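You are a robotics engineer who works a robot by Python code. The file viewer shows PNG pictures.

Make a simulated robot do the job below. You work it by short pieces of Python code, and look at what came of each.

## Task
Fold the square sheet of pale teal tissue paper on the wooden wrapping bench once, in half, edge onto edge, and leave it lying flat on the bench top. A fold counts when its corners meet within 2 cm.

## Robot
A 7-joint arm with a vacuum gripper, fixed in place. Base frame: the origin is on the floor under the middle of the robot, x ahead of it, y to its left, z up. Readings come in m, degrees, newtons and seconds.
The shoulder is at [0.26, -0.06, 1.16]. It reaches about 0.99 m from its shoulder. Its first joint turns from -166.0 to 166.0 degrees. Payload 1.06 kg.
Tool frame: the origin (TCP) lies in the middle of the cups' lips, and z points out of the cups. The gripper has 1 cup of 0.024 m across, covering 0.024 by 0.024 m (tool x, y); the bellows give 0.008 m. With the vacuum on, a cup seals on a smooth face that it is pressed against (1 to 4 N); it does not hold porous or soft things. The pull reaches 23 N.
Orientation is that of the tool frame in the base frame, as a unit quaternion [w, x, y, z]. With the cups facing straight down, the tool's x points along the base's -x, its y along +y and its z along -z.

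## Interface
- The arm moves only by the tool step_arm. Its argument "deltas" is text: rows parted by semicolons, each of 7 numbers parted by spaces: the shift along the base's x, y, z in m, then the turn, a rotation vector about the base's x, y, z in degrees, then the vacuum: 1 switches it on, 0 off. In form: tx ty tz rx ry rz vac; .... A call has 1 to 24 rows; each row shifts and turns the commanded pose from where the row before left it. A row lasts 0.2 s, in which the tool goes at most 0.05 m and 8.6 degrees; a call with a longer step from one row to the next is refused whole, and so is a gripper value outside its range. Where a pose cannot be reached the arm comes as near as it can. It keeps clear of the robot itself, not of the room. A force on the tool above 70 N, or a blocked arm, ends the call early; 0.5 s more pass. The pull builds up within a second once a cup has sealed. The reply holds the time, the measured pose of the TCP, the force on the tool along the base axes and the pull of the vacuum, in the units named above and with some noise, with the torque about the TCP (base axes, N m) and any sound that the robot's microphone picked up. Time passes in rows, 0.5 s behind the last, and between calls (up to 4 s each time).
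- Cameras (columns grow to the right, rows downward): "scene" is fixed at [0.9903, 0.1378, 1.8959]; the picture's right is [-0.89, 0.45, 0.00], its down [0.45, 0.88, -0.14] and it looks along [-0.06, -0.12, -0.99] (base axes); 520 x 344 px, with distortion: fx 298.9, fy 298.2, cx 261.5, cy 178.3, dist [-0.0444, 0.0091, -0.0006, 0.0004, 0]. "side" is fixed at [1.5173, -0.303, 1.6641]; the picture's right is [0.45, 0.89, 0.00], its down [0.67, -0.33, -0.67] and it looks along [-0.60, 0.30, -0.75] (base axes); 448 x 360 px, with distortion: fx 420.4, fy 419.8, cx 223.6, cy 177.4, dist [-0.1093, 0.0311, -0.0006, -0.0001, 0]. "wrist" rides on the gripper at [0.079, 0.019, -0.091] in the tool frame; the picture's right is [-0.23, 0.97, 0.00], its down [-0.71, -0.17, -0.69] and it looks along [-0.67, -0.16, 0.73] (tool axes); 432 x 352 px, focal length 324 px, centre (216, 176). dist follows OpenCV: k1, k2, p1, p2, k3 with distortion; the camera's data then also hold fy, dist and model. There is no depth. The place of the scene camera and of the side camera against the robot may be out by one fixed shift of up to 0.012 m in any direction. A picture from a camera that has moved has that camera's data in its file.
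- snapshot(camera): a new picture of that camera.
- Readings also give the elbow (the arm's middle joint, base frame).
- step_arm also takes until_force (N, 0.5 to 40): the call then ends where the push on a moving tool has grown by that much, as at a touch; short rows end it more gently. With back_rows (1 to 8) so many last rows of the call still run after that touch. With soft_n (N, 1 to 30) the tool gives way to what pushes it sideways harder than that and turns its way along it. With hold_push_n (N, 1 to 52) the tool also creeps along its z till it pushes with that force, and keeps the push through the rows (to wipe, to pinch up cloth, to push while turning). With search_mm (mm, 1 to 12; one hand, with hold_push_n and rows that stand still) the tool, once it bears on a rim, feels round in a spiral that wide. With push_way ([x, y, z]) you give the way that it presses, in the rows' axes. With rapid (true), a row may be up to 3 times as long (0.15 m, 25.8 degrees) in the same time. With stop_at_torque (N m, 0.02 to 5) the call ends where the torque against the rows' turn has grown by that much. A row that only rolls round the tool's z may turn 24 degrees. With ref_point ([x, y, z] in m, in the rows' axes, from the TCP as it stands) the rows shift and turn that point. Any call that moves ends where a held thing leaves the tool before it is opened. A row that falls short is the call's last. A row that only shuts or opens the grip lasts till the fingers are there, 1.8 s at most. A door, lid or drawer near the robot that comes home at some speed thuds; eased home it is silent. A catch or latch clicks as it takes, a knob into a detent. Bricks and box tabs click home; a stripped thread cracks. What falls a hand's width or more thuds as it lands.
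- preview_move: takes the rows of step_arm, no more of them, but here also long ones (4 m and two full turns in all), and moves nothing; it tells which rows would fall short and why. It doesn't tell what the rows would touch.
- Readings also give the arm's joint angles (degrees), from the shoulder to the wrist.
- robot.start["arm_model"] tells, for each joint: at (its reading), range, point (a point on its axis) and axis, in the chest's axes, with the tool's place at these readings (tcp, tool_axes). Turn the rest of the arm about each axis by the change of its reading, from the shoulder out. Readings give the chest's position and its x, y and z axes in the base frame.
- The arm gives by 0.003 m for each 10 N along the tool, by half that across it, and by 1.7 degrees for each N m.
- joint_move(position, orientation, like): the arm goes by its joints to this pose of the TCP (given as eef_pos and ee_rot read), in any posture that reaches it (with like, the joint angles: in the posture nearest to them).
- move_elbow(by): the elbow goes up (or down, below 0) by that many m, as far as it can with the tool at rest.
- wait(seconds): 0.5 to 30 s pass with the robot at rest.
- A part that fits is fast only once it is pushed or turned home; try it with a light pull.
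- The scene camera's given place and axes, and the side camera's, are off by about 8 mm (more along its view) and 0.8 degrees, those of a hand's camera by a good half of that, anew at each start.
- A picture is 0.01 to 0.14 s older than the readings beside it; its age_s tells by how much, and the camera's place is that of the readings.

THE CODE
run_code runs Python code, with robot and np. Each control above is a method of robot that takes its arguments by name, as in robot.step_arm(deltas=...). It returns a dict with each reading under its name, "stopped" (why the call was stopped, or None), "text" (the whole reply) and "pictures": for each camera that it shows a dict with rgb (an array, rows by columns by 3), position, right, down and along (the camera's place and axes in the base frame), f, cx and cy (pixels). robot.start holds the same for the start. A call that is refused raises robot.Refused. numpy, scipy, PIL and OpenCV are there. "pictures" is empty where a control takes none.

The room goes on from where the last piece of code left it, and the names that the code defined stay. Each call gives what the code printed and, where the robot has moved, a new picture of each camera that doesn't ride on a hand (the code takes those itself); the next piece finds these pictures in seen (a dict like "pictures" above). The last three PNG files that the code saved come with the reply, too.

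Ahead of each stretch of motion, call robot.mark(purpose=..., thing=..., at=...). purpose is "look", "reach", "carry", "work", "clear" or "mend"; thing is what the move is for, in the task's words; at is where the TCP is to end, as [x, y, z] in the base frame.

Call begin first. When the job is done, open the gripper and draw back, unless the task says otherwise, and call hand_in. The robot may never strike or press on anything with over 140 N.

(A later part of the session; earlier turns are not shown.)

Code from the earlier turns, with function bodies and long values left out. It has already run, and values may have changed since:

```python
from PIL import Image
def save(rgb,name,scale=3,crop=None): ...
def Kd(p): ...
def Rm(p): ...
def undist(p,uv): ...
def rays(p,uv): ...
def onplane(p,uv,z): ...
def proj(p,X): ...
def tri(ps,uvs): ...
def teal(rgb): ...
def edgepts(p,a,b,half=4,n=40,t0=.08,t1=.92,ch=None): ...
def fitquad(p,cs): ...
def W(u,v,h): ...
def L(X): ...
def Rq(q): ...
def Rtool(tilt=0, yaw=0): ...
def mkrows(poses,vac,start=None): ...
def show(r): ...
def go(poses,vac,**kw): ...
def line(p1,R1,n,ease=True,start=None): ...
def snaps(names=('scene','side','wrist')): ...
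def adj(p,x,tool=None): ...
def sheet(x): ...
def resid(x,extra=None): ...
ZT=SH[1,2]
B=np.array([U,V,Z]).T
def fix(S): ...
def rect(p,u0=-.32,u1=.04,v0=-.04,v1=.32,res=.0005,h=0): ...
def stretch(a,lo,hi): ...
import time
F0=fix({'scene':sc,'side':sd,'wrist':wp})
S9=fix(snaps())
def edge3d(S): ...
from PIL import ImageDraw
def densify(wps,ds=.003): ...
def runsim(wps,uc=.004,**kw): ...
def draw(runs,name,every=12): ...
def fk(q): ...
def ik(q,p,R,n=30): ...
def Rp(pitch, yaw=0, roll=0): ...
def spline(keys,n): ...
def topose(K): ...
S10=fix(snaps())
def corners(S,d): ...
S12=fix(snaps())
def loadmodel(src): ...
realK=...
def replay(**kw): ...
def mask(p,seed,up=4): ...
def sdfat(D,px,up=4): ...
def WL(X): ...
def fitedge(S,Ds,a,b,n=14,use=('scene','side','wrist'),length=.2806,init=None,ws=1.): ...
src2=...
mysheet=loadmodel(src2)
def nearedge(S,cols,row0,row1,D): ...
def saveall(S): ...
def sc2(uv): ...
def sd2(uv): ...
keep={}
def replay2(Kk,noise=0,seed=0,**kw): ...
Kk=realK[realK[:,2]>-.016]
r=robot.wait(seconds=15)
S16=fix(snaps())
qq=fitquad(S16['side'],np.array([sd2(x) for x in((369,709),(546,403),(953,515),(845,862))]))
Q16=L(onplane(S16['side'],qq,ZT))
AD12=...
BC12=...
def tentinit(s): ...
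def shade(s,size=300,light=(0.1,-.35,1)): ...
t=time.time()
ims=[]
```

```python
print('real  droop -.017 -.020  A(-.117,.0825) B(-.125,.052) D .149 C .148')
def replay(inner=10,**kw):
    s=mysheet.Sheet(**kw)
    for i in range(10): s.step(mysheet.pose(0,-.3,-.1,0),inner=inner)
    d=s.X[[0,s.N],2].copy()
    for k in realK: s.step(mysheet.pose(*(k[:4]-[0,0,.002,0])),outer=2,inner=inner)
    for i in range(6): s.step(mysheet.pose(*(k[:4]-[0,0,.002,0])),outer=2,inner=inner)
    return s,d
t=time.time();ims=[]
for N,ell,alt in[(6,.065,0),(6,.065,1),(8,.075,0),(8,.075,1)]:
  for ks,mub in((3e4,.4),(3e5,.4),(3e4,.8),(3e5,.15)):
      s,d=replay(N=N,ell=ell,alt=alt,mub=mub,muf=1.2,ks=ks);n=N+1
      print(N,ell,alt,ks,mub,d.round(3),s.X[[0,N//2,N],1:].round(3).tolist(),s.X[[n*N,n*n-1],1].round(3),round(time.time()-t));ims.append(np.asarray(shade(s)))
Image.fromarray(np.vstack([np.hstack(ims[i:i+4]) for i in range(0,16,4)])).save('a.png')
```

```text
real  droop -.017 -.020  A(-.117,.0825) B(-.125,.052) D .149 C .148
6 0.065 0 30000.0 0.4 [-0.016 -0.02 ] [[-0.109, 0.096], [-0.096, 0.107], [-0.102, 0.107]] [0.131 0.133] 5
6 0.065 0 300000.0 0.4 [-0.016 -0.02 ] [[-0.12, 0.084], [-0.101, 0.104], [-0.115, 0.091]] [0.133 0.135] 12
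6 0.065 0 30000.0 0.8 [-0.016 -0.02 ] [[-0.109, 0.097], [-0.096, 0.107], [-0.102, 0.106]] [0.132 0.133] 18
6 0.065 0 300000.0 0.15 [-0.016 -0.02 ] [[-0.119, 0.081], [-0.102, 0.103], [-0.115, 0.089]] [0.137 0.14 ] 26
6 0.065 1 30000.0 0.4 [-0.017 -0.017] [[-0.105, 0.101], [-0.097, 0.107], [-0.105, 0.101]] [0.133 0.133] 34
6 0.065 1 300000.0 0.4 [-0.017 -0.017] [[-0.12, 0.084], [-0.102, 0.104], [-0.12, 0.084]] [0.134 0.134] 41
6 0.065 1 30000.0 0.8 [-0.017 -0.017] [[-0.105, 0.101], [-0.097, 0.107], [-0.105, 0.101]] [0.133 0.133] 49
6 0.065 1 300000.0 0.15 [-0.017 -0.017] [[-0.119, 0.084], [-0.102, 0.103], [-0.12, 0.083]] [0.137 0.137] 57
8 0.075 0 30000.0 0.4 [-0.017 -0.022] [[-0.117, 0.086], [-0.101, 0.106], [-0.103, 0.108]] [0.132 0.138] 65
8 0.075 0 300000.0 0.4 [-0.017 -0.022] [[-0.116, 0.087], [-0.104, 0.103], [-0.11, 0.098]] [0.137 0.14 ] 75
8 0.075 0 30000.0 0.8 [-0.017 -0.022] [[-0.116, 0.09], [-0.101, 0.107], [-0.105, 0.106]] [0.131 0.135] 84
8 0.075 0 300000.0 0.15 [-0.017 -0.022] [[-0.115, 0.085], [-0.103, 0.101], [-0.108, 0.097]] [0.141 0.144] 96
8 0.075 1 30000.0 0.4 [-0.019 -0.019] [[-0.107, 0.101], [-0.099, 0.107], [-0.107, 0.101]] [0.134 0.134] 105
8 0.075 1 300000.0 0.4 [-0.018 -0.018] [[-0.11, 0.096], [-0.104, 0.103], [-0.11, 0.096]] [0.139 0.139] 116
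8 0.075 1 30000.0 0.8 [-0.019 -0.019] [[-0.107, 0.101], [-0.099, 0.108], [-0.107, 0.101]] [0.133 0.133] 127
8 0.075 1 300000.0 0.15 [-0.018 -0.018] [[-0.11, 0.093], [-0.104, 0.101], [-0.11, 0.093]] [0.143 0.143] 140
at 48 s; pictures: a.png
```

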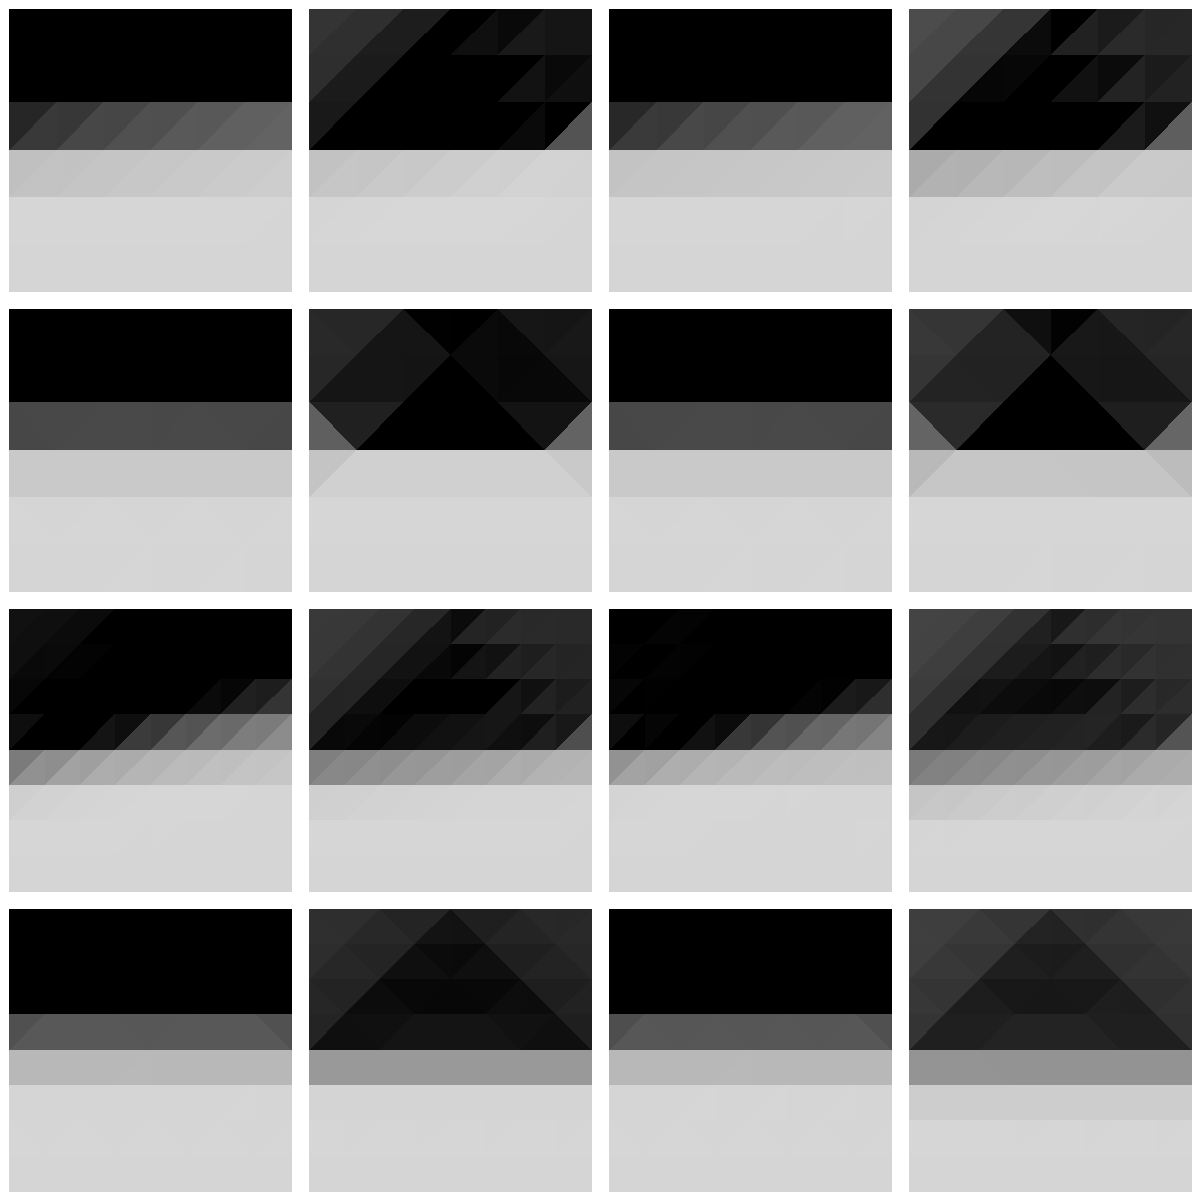

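```python
print('real clamped: A -.009  u=.035 -.005  B -.008 ; free A -.0174 B -.0205')
for N,ell,alt in[(6,.065,0),(6,.065,1),(8,.075,0),(8,.075,1),(10,.068,0)]:
    s=mysheet.Sheet(N=N,ell=ell,alt=alt,ks=3000,mub=.4);s.Sf=s.samples(np.arange(.18,.225,.0035),np.arange(.06,.105,.0035))
    for i in range(12): s.step(mysheet.pose(.065,-.066,.002,90))
    print(N,alt,s.X[:N+1,2].round(4))
save(S12['wrist']['rgb'],'a.png',3)
def onv(p,uv,v):
    rr=rays(p,uv)@B;o=L(p['position']);return o+rr*((v-o[1])/rr[:,1])[:,None]
for v in(-.075,-.09,-.11):
    print(v,'S12',onv(S12['wrist'],np.array([[118,686],[608,543],[560,625],[200,655]])/2,v).round(3).tolist())
    print(v,'S0',onv(F0['wrist'],np.array([[700,683],[735,706],[1200,500],[890,5]])/3,v).round(3).tolist())
print(onv(S10['wrist'],np.array([[650,350],[570,630],[40,703]])/2,-.07).round(3))
print('edge',onv(S12['wrist'],np.array([[100,490],[100,508],[100,540]])/2,-.082).round(4))
save(S16['side']['rgb'],'b.png',10,(110,35,240,130))
save(S16['scene']['rgb'],'c.png',12,(245,60,325,175))
```

```text
real clamped: A -.009  u=.035 -.005  B -.008 ; free A -.0174 B -.0205
6 0 [-0.013  -0.0132 -0.0132 -0.013  -0.0131 -0.0135 -0.0143]
6 1 [-0.0152 -0.015  -0.0141 -0.0138 -0.0127 -0.0131 -0.0128]
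8 0 [-0.0163 -0.0169 -0.0174 -0.0178 -0.0182 -0.0187 -0.0193 -0.0202 -0.0211]
8 1 [-0.0191 -0.0188 -0.0188 -0.0186 -0.0186 -0.0183 -0.0183 -0.0184 -0.0189]
10 0 [-0.0132 -0.0136 -0.0138 -0.014  -0.014  -0.014  -0.0141 -0.0145 -0.015
 -0.0157 -0.0164]
-0.075 S12 [[0.233, -0.075, -0.352], [-0.065, -0.075, -0.063], [-0.065, -0.075, -0.18], [0.142, -0.075, -0.25]]
-0.075 S0 [[-0.419, -0.075, -0.185], [-0.38, -0.075, -0.14], [-0.064, -0.075, -0.041], [-0.064, -0.075, -0.725]]
-0.09 S12 [[0.192, -0.09, -0.262], [-0.055, -0.09, -0.023], [-0.054, -0.09, -0.119], [0.117, -0.09, -0.177]]
-0.09 S0 [[-0.397, -0.09, -0.164], [-0.36, -0.09, -0.121], [-0.059, -0.09, -0.027], [-0.059, -0.09, -0.679]]
-0.11 S12 [[0.138, -0.11, -0.141], [-0.04, -0.11, 0.032], [-0.04, -0.11, -0.038], [0.084, -0.11, -0.08]]
-0.11 S0 [[-0.369, -0.11, -0.137], [-0.334, -0.11, -0.097], [-0.053, -0.11, -0.009], [-0.053, -0.11, -0.619]]
[[-0.069 -0.07  -0.09 ]
 [-0.07  -0.07  -0.285]
 [ 0.247 -0.07  -0.39 ]]
edge [[ 0.0954 -0.082  -0.0013]
 [ 0.1008 -0.082  -0.0142]
 [ 0.1122 -0.082  -0.0409]]
at 48 s; pictures: a.png, b.png, c.png
```

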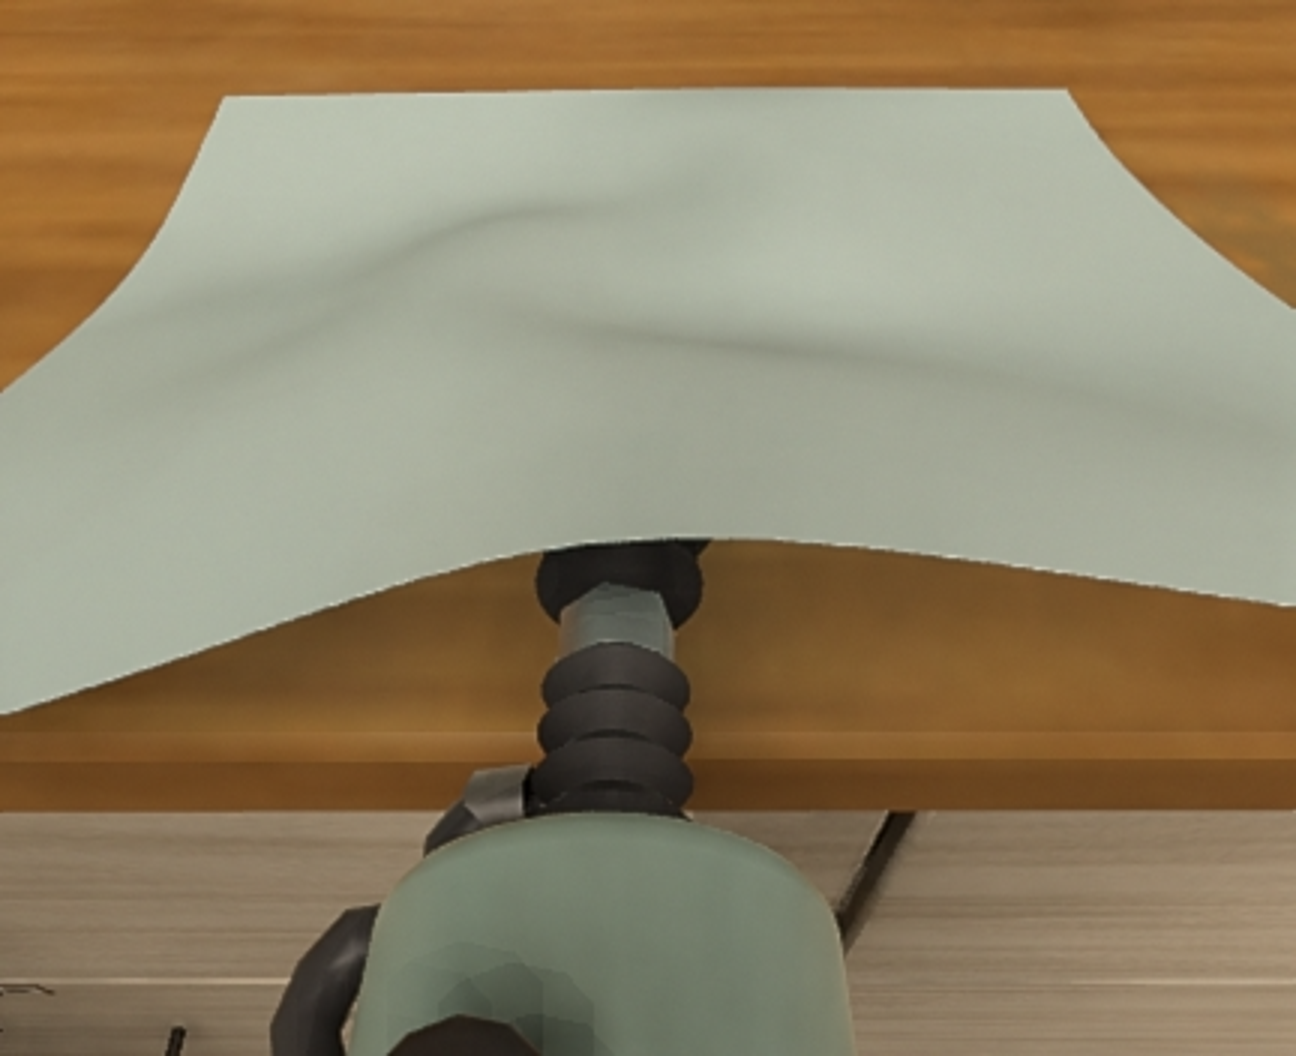

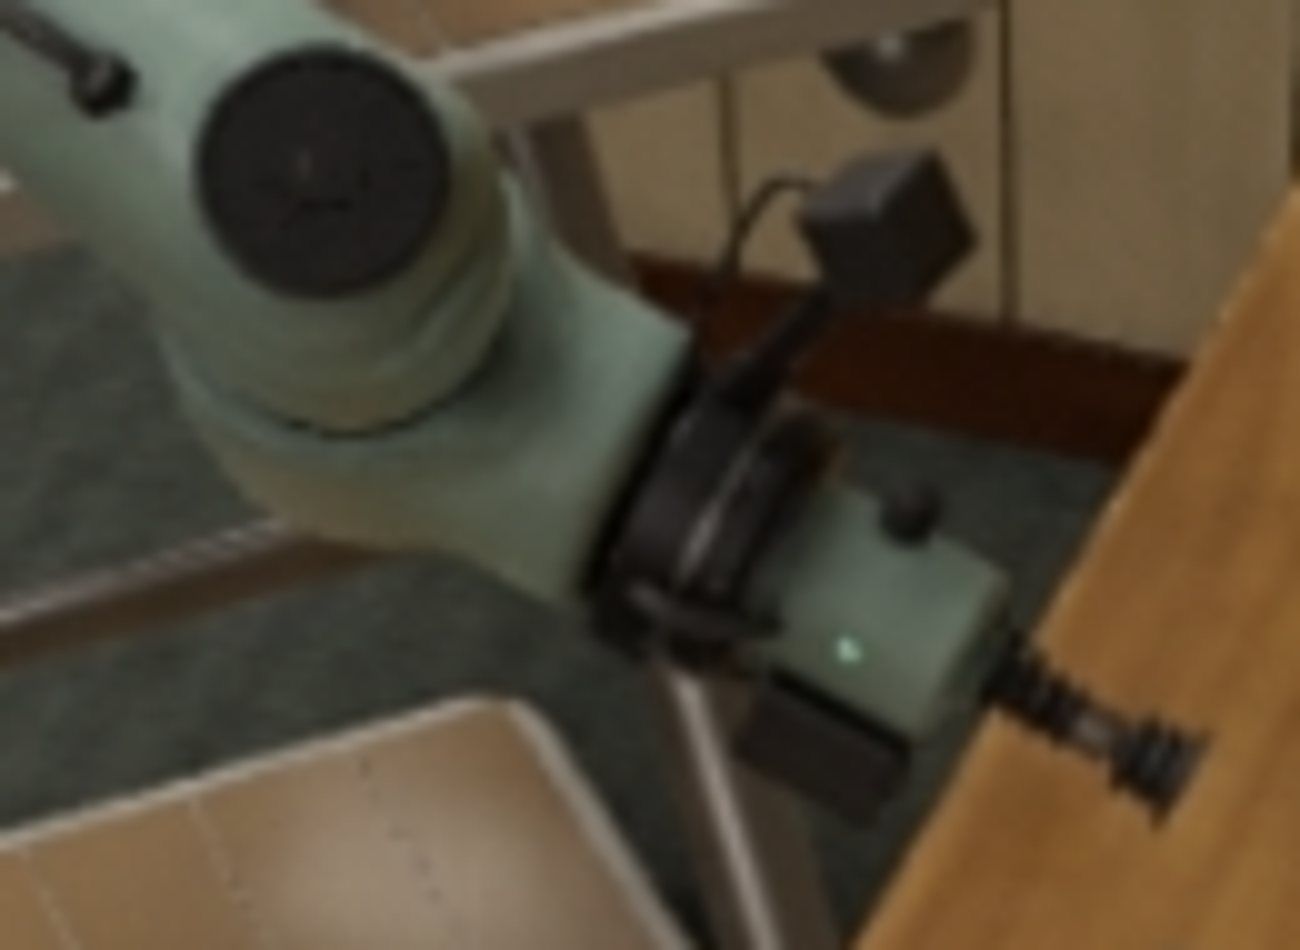

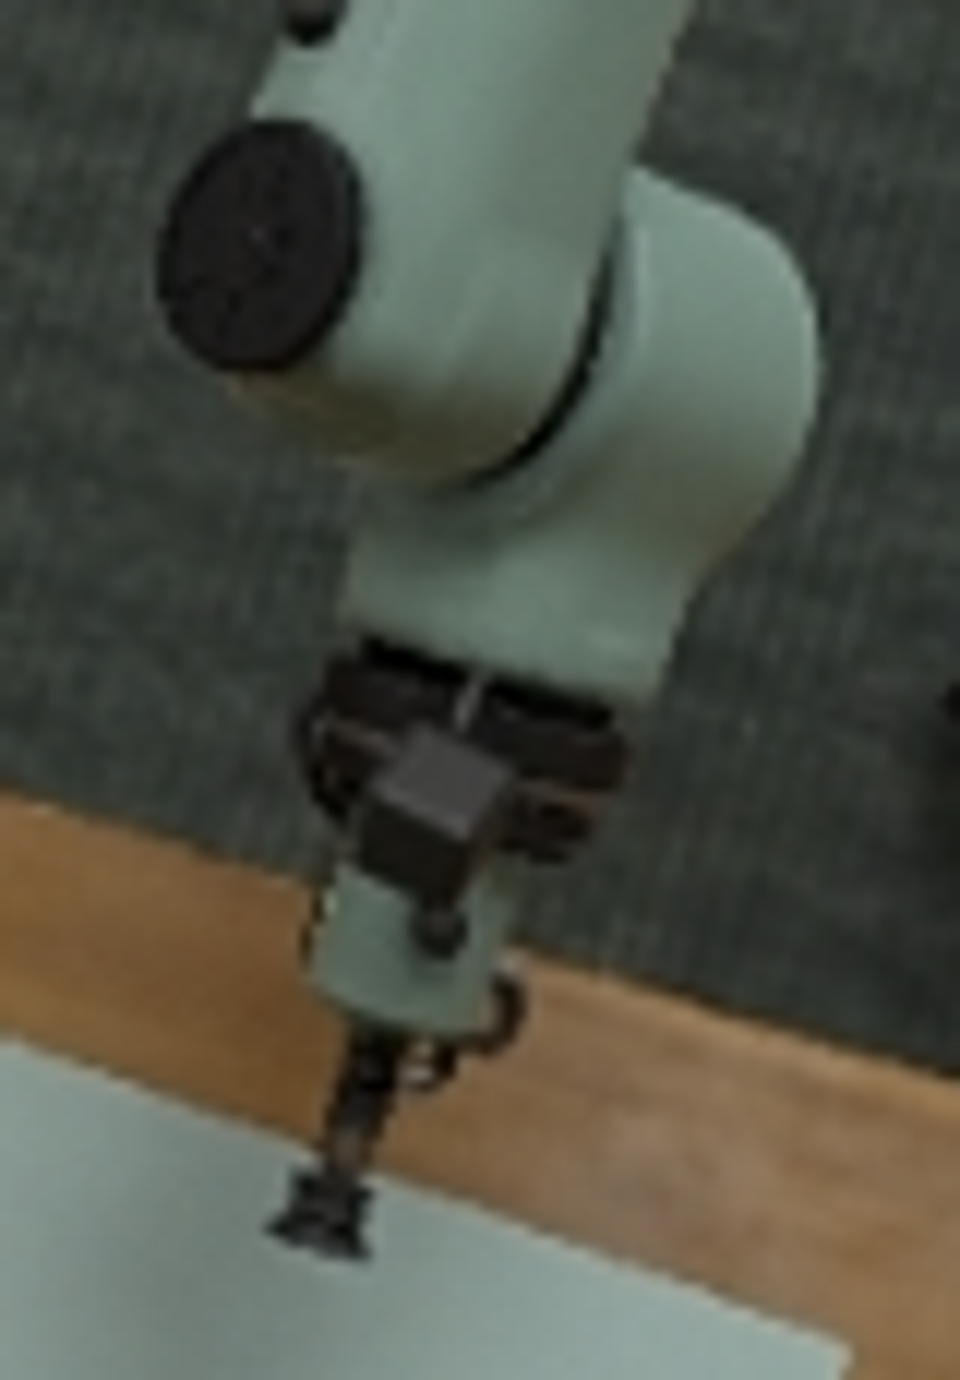

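```python
src3=src2.replace("s.law=law","s.law=law;s.cv=0.")
src3=src3.replace("((s.kb*s.mom(th-s.th0))[:,None,None]*G)","((s.kb*(s.mom(th-s.th0)+s.cv*(th-s.thp)))[:,None,None]*G)")
src3=src3.replace("E+=(s.kb*s.en(th-s.th0)).sum()","E+=(s.kb*(s.en(th-s.th0)+.5*s.cv*(th-s.thp)**2)).sum()")
src3=src3.replace("(s.kb*s.stf(th-s.th0))[:,None","(s.kb*(s.stf(th-s.th0)+s.cv))[:,None")
mysheet=loadmodel(src3)
print('real  droop(1.3s) -.009 (7s) -.017 -.020  A(-.117,.0825) B(-.125,.052) D .149 C .148')
def replayv(tau,inner=8,**kw):
    s=mysheet.Sheet(**kw);s.cv=tau/.43
    for i in range(16):
        s.step(mysheet.pose(0,-.3,-.1,0),inner=inner,outer=2)
        if i==2: d0=s.X[0,2]
    d=np.r_[d0,s.X[[0,s.N],2]];s.cv=tau/.055
    for k in realK: s.step(mysheet.pose(*(k[:4]-[0,0,.002,0])),outer=2,inner=inner)
    s.cv=tau/.2
    for i in range(6): s.step(mysheet.pose(*(k[:4]-[0,0,.002,0])),outer=2,inner=inner)
    return s,d
t=time.time();ims=[]
for N,alt in[(6,0),(8,0),(8,1)]:
  for ell,tau,ks in((.07,1.5,3000),(.06,6,3000),(.04,40,3000),(.06,6,200)):
      s,d=replayv(tau,N=N,ell=ell,alt=alt,mub=.4,muf=1.2,ks=ks);n=N+1
      print(N,alt,ell,tau,ks,d.round(3),s.X[[0,N//2,N],1:].round(3).tolist(),s.X[[n*N,n*n-1],1].round(3),round(time.time()-t));ims.append(np.asarray(shade(s)))
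Image.fromarray(np.vstack([np.hstack(ims[i:i+4]) for i in range(0,12,4)])).save('a.png')
```

```text
real  droop(1.3s) -.009 (7s) -.017 -.020  A(-.117,.0825) B(-.125,.052) D .149 C .148
6 0 0.07 1.5 3000 [-0.008 -0.013 -0.016] [[-0.112, 0.091], [-0.099, 0.106], [-0.099, 0.11]] [0.135 0.139] 4
6 0 0.06 6 3000 [-0.005 -0.014 -0.017] [[-0.115, 0.085], [-0.102, 0.103], [-0.104, 0.103]] [0.139 0.144] 8
6 0 0.04 40 3000 [-0.004 -0.012 -0.015] [[-0.116, 0.081], [-0.103, 0.101], [-0.105, 0.102]] [0.142 0.146] 12
6 0 0.06 6 200 [-0.005 -0.014 -0.018] [[-0.12, 0.079], [-0.102, 0.103], [-0.109, 0.097]] [0.138 0.144] 17
8 0 0.07 1.5 3000 [-0.011 -0.02  -0.026] [[-0.114, 0.089], [-0.099, 0.105], [-0.1, 0.108]] [0.135 0.14 ] 22
8 0 0.06 6 3000 [-0.007 -0.021 -0.027] [[-0.113, 0.082], [-0.1, 0.1], [-0.103, 0.1]] [0.142 0.147] 29
8 0 0.04 40 3000 [-0.004 -0.017 -0.023] [[-0.114, 0.079], [-0.101, 0.099], [-0.104, 0.098]] [0.145 0.149] 34
8 0 0.06 6 200 [-0.007 -0.021 -0.028] [[-0.118, 0.076], [-0.1, 0.1], [-0.108, 0.093]] [0.142 0.147] 41
8 1 0.07 1.5 3000 [-0.013 -0.023 -0.023] [[-0.108, 0.098], [-0.1, 0.105], [-0.108, 0.097]] [0.138 0.138] 47
8 1 0.06 6 3000 [-0.008 -0.024 -0.024] [[-0.11, 0.088], [-0.1, 0.099], [-0.11, 0.087]] [0.145 0.146] 54
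8 1 0.04 40 3000 [-0.005 -0.021 -0.021] [[-0.111, 0.086], [-0.102, 0.098], [-0.11, 0.086]] [0.148 0.148] 60
8 1 0.06 6 200 [-0.008 -0.025 -0.025] [[-0.114, 0.084], [-0.1, 0.1], [-0.114, 0.083]] [0.144 0.144] 67
at 48 s; pictures: a.png
```

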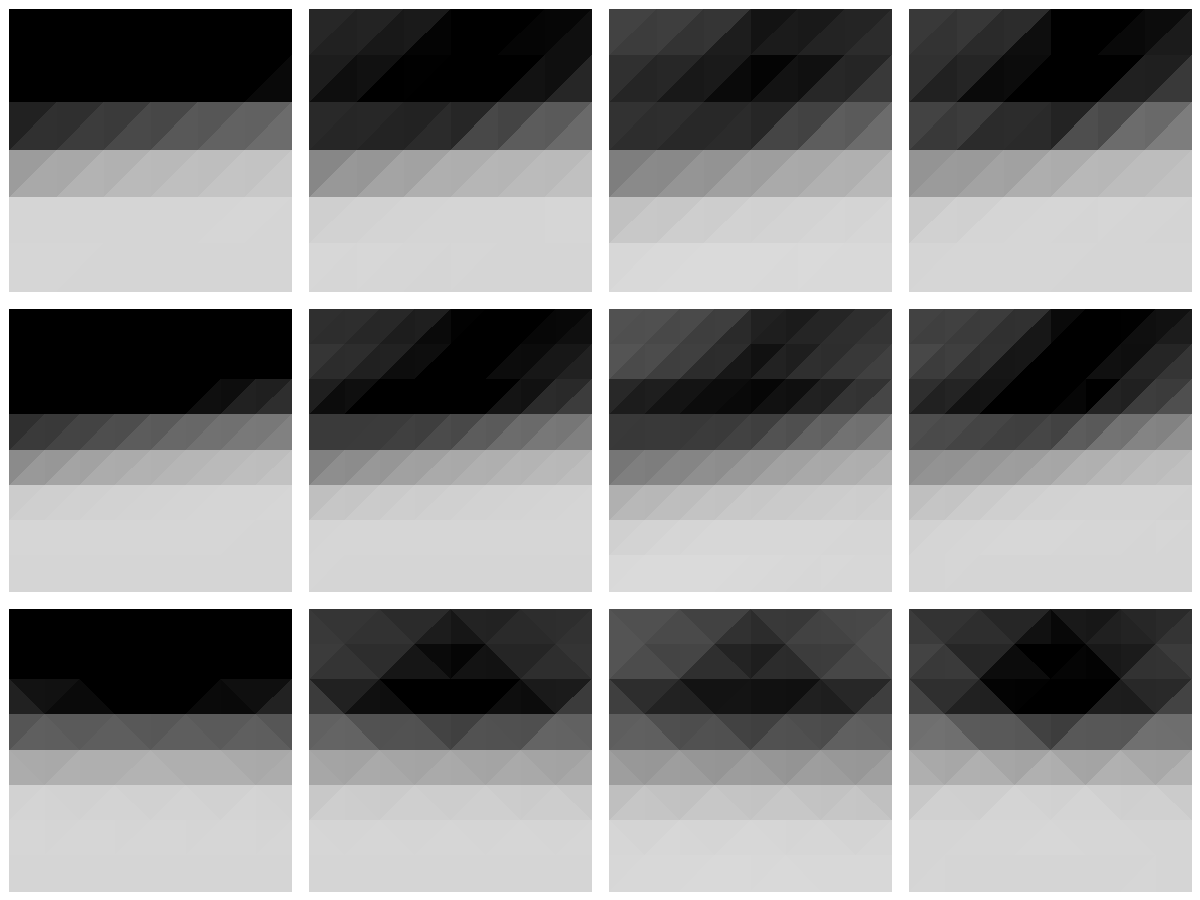

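```python
from scipy.ndimage import gaussian_filter
def en(p,lo,hi,**kw):
    a=rect(p,**kw).astype(float).mean(2);return np.clip((gaussian_filter(a,3)-lo)/(hi-lo)*255,0,255).astype(np.uint8)
kw=dict(u0=-.16,u1=.17,v0=-.17,v1=.16,res=.0006)
Image.fromarray(np.vstack([np.hstack([en(S10['side'],155,192,**kw),en(S10['scene'],155,192,**kw)]),np.hstack([en(S9['side'],150,192,**kw),en(S9['scene'],150,192,**kw)])])).save('a.png')
a=np.asarray(S10['wrist']['rgb'],float).mean(2);save(stretch(gaussian_filter(a,1.5),183,203),'b.png',3)
e=edgepts(S10['wrist'],(1,173),(430,173),half=5,n=30,t0=0,t1=1);print((onv(S10['wrist'],e,-.145)[:,[0,2]].T*1000).round(1))
e=edgepts(S10['side'],np.array((327,714))/4+[50,20]-.375,np.array((512,423))/4+[50,20]-.375,half=5,n=26,t0=.04,t1=.96);print((onv(S10['side'],e,-.145)[:,[0,2]].T*1000).round(1))
e=edgepts(S10['side'],np.array((327,714))/4+[50,20]-.375,np.array((773,828))/4+[50,20]-.375,half=6,n=30,t0=.03,t1=.98)
rr=rays(S10['side'],e)@B;o=L(S10['side']['position']);t=(-.1365-o[0])/rr[:,0];print(((o+rr*t[:,None])[:,1:].T*1000).round(1))
```

```text
[[ 57.6  53.3  49.   44.8  40.5  36.2  32.   27.7  23.4  19.2  14.9  10.7
    6.4   2.2  -2.1  -6.3 -10.5 -14.8 -19.  -23.2 -27.4 -31.6 -35.9 -40.1
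  -44.3 -48.5 -52.8 -57.  -61.3 -65.5]
 [-17.6 -17.6 -17.6 -17.7 -17.6 -17.7 -17.7 -17.7 -17.8 -17.8 -17.9 -17.9
  -18.1 -18.  -18.1 -18.  -17.6 -18.  -18.  -18.  -18.  -18.1 -18.4 -18.4
  -18.4 -18.5 -18.6 -18.9 -19.  -19.1]]
[[-126.7 -117.7 -108.5  -99.1  -89.6  -80.7  -71.7  -62.1  -52.5  -41.9
   -33.2  -22.8  -13.5   -3.5    7.8   18.3   29.3   39.7   51.    62.1
    74.3   85.7   97.5  109.   120.8  130.7]
 [ -15.   -15.3  -15.6  -16.3  -16.8  -16.1  -15.5  -15.6  -15.7  -17.2
   -15.4  -16.1  -15.   -14.7  -16.3  -16.4  -17.1  -16.8  -17.5  -17.7
   -19.3  -19.5  -20.   -20.1  -20.2  -17.8]]
[[-134.6 -124.  -113.8 -103.4  -93.6  -83.6  -74.2  -65.   -55.7  -46.9
   -37.9  -29.2  -20.3  -11.4   -2.4    6.2   15.    23.9   32.6   41.4
    49.8   58.6   67.2   75.7   84.3   92.8  101.3  109.8  118.1  126.5]
 [ -13.2   -9.8   -7.3   -4.    -2.2    0.3    1.2    1.1    1.9    0.9
     0.6   -0.7   -0.8   -0.7   -0.3   -1.7   -1.5   -1.3   -1.3   -1.
    -2.2   -1.4   -1.7   -2.    -2.2   -2.5   -2.3   -2.1   -2.9   -3.3]]
at 48 s; pictures: a.png, b.png
```

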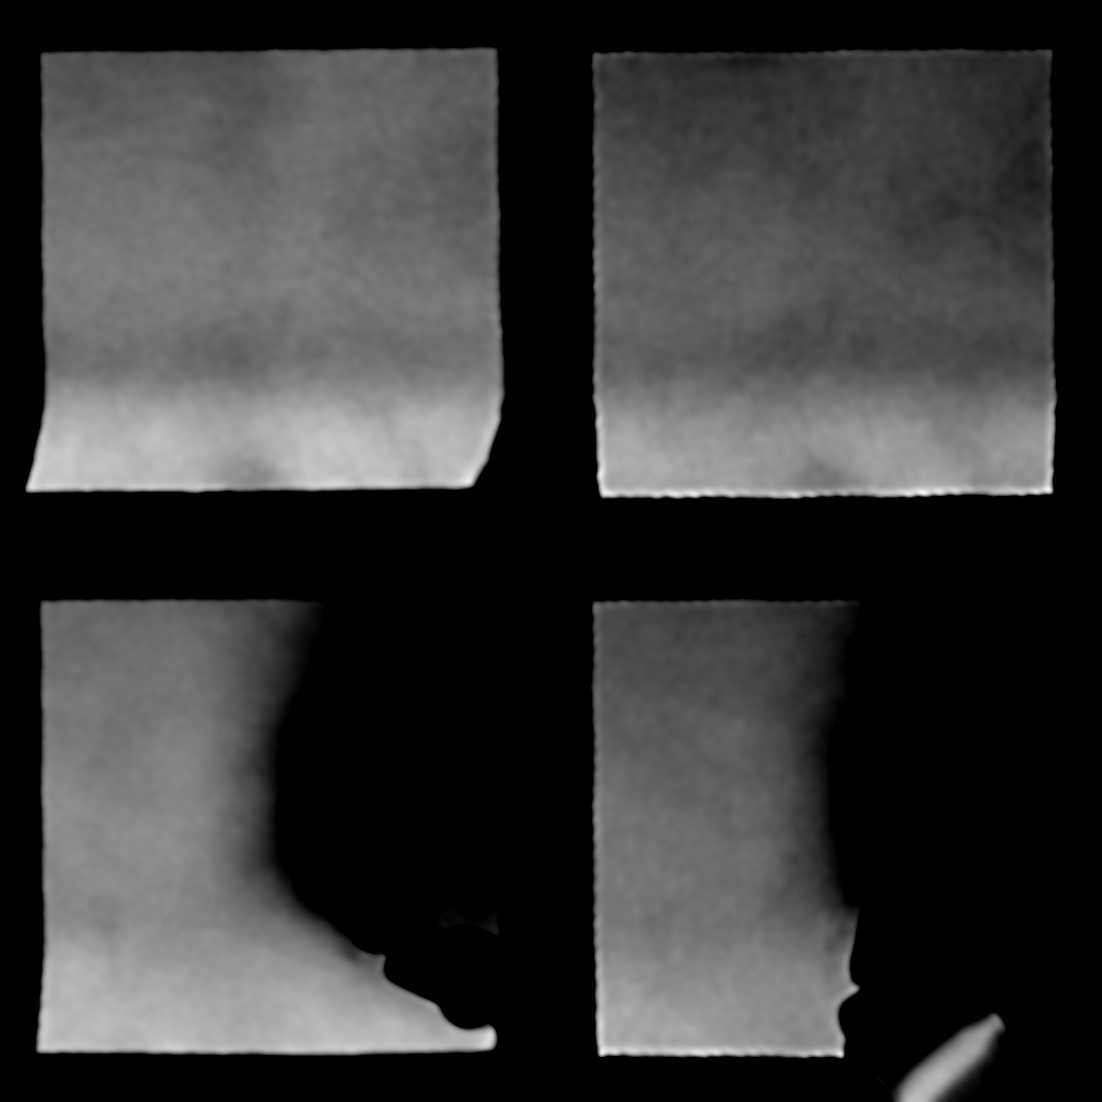

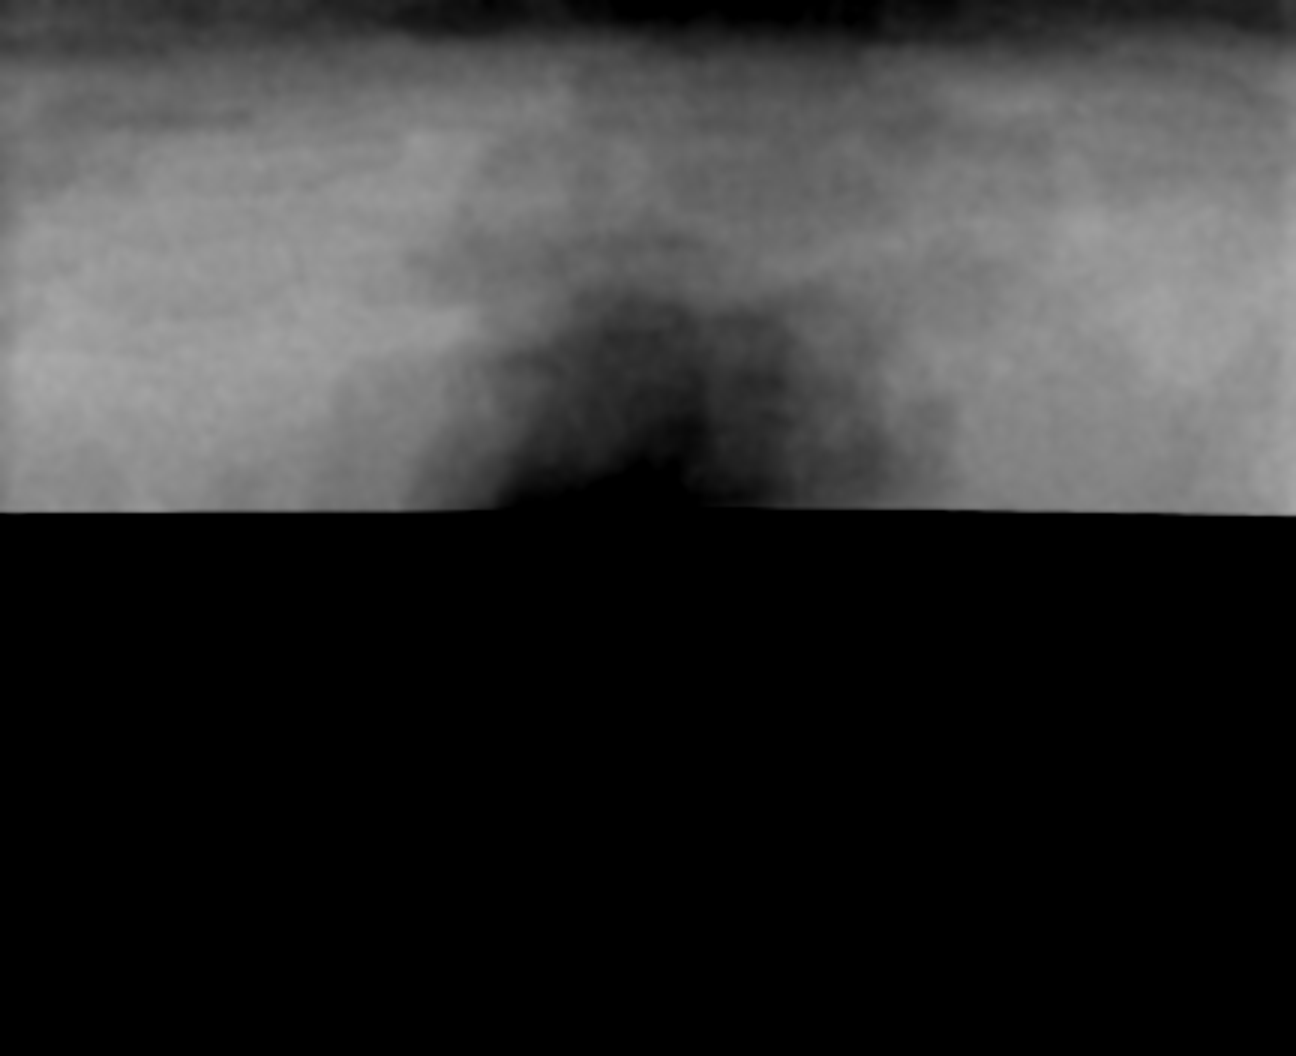

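```python
robot.mark(purpose='mend',thing='slide the tissue paper back over the bench edge',at=W(.078,-.066,-.003).round(4).tolist())
K=spline([(0,.005,.048,.188,22,0,0),(5,.012,.07,.10,56,0,0),(10,.019,.082,.018,89,0,0),(12,.02,.083,.004,90,0,0),(14,.02,.083,-.0025,90,0,0)],14)
ps=topose(K)+[(W(.02,.083,-.003),Rp(90))]
ps+=line(W(.079,-.067,-.003),Rp(90,2.85),9,start=ps[-1])
print(len(ps),max(np.degrees((b[1]*a[1].inv()).magnitude()) for a,b in zip(ps,ps[1:])))
r=go(ps,0)
S17=fix(snaps());r17=r
def saveall(S):
    save(S['wrist']['rgb'],'wrist.png',2);save(S['scene']['rgb'],'scene.png',5,(180,70,410,280));save(S['side']['rgb'],'side.png',4,(70,10,360,270))
def sc2(uv): return np.array(uv)/5+[180,70]-.4
def sd2(uv): return np.array(uv)/4+[70,10]-.375
saveall(S17)
```

```text
24 8.454934360455798
t 53.2 L [ 0.0794 -0.0655 -0.0037] z [ 0.008  0.    -1.   ] F [0.1, 1.1, 3.7] pull 0.1 stop None q [-24.1, 49.5, -14.6, 104.6, 23.8, 29.1, 112.3]
at 53 s; pictures: scene, side, wrist.png, scene.png, side.png
```

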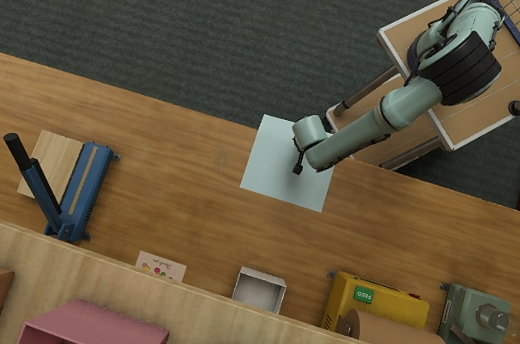

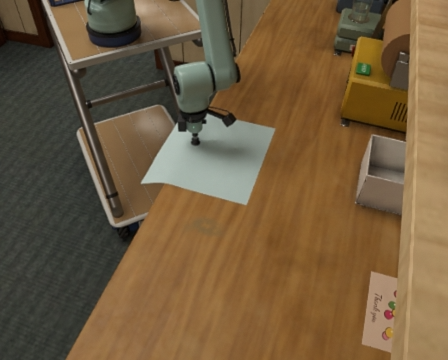

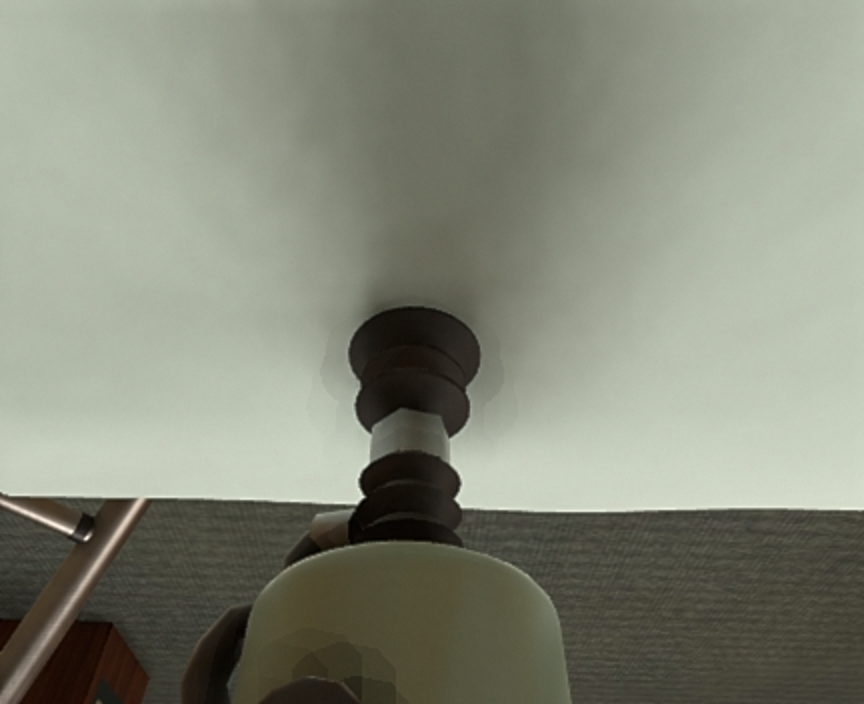

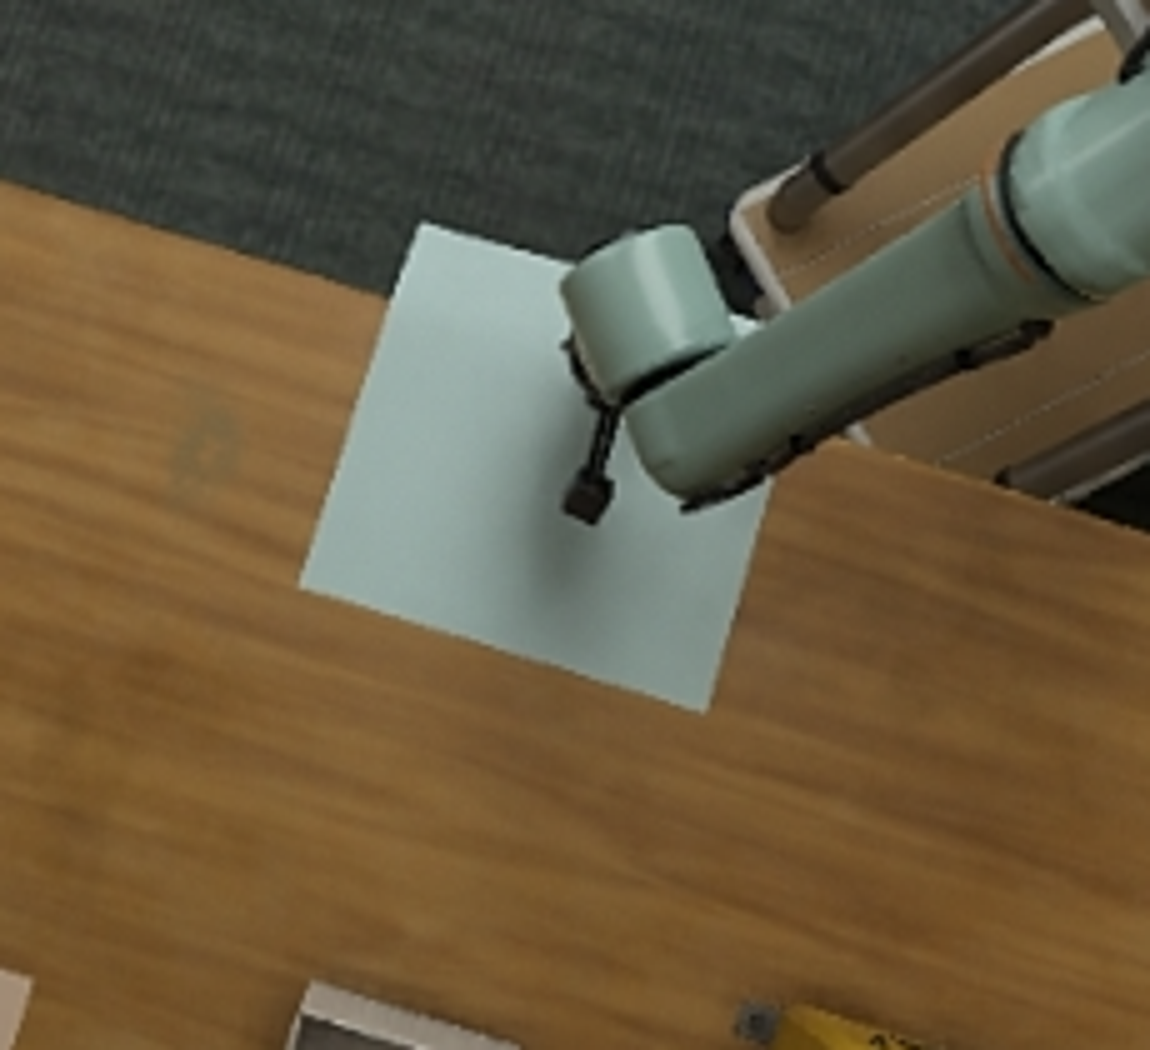

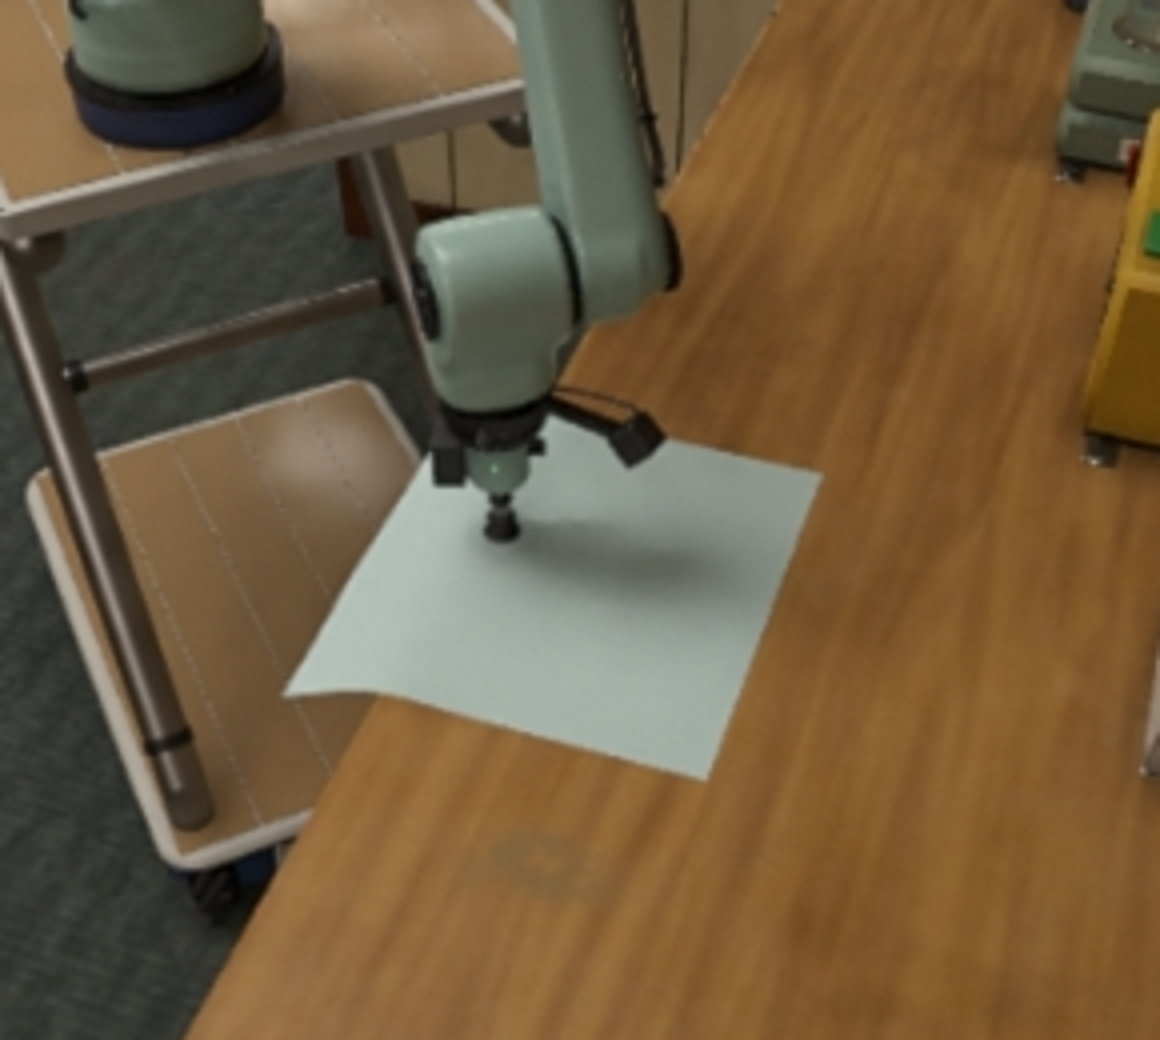

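```python
c=corners(S17,{'A':((421,222),(283,697)),'C':((706,713),(823,473)),'D':((299,586),(707,780))})
def prof(S,a,b,u):
    e=edgepts(S['side'],sd2(a),sd2(b),half=9,n=20,t0=.03,t1=.6)
    rr=rays(S['side'],e)@B;o=L(S['side']['position']);t=(u-o[0])/rr[:,0];return ((o+rr*t[:,None])[:,1:].T*1000).round(1)
def wedge(S):
    e=np.vstack([edgepts(S['wrist'],(3,249),(20,249),half=12,n=2,t0=0,t1=1,ch=np.asarray(S['wrist']['rgb'],float)[...,1]),edgepts(S['wrist'],(90,252),(430,252),half=14,n=18,t0=0,t1=1,ch=np.asarray(S['wrist']['rgb'],float)[...,1])]);return e[:,1].round(1)
print(prof(S17,(283,697),(707,780),c['D'][0]));print(wedge(S17))
r=robot.wait(seconds=6);show(r)
S18=fix(snaps())
print(prof(S18,(283,697),(707,780),c['D'][0]));print(wedge(S18))
saveall(S18)
```

```text
A [-0.0776 -0.1519 -0.0306] [0.0005 0.0005]
C [ 0.2043  0.1208 -0.0013] [0.0005 0.0005]
D [-0.0762  0.1214 -0.0012] [0.0003 0.0003]
[[-143.1 -132.4 -121.6 -112.6 -103.4  -93.3  -85.1  -77.   -68.7  -60.3
   -52.1  -44.1  -36.2  -28.5  -20.7  -12.6   -4.5    3.    11.1   18.9]
 [ -30.4  -22.5  -13.9  -11.6   -8.3   -1.    -1.1   -1.4   -0.9    0.2
     0.5    0.    -0.4   -2.2   -3.4   -2.7   -2.2   -4.6   -3.3   -3.6]]
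[249.7 215.7 249.1 249.9 250.2 251.3 255.  255.7 254.6 255.5 256.2 255.8
 255.2 254.6 254.3 254.2 254.9 255.1]
t 60.0 L [ 0.0791 -0.0658 -0.0037] z [ 0.007 -0.002 -1.   ] F [0.0, -0.3, 3.0] pull 0.0 stop None q [-24.1, 49.5, -14.6, 104.6, 23.8, 29.2, 112.3]
[[-1.474e+02 -1.328e+02 -1.222e+02 -1.130e+02 -1.034e+02 -9.340e+01
  -8.510e+01 -7.680e+01 -6.860e+01 -6.030e+01 -5.210e+01 -4.420e+01
  -3.620e+01 -2.860e+01 -2.070e+01 -1.260e+01 -4.600e+00  3.000e+00
   1.110e+01  1.880e+01]
 [-4.650e+01 -2.400e+01 -1.620e+01 -1.320e+01 -8.400e+00 -1.100e+00
  -1.200e+00 -8.000e-01 -7.000e-01 -0.000e+00  5.000e-01 -1.000e-01
  -8.000e-01 -2.900e+00 -3.700e+00 -3.000e+00 -2.400e+00 -4.900e+00
  -3.400e+00 -4.200e+00]]
[243.6 201.9 243.1 244.6 244.6 245.  250.1 247.  248.4 249.6 250.6 249.7
 249.5 248.9 248.7 248.8 249.5 249.5]
at 60 s; pictures: scene, side, wrist.png, scene.png, side.png
```

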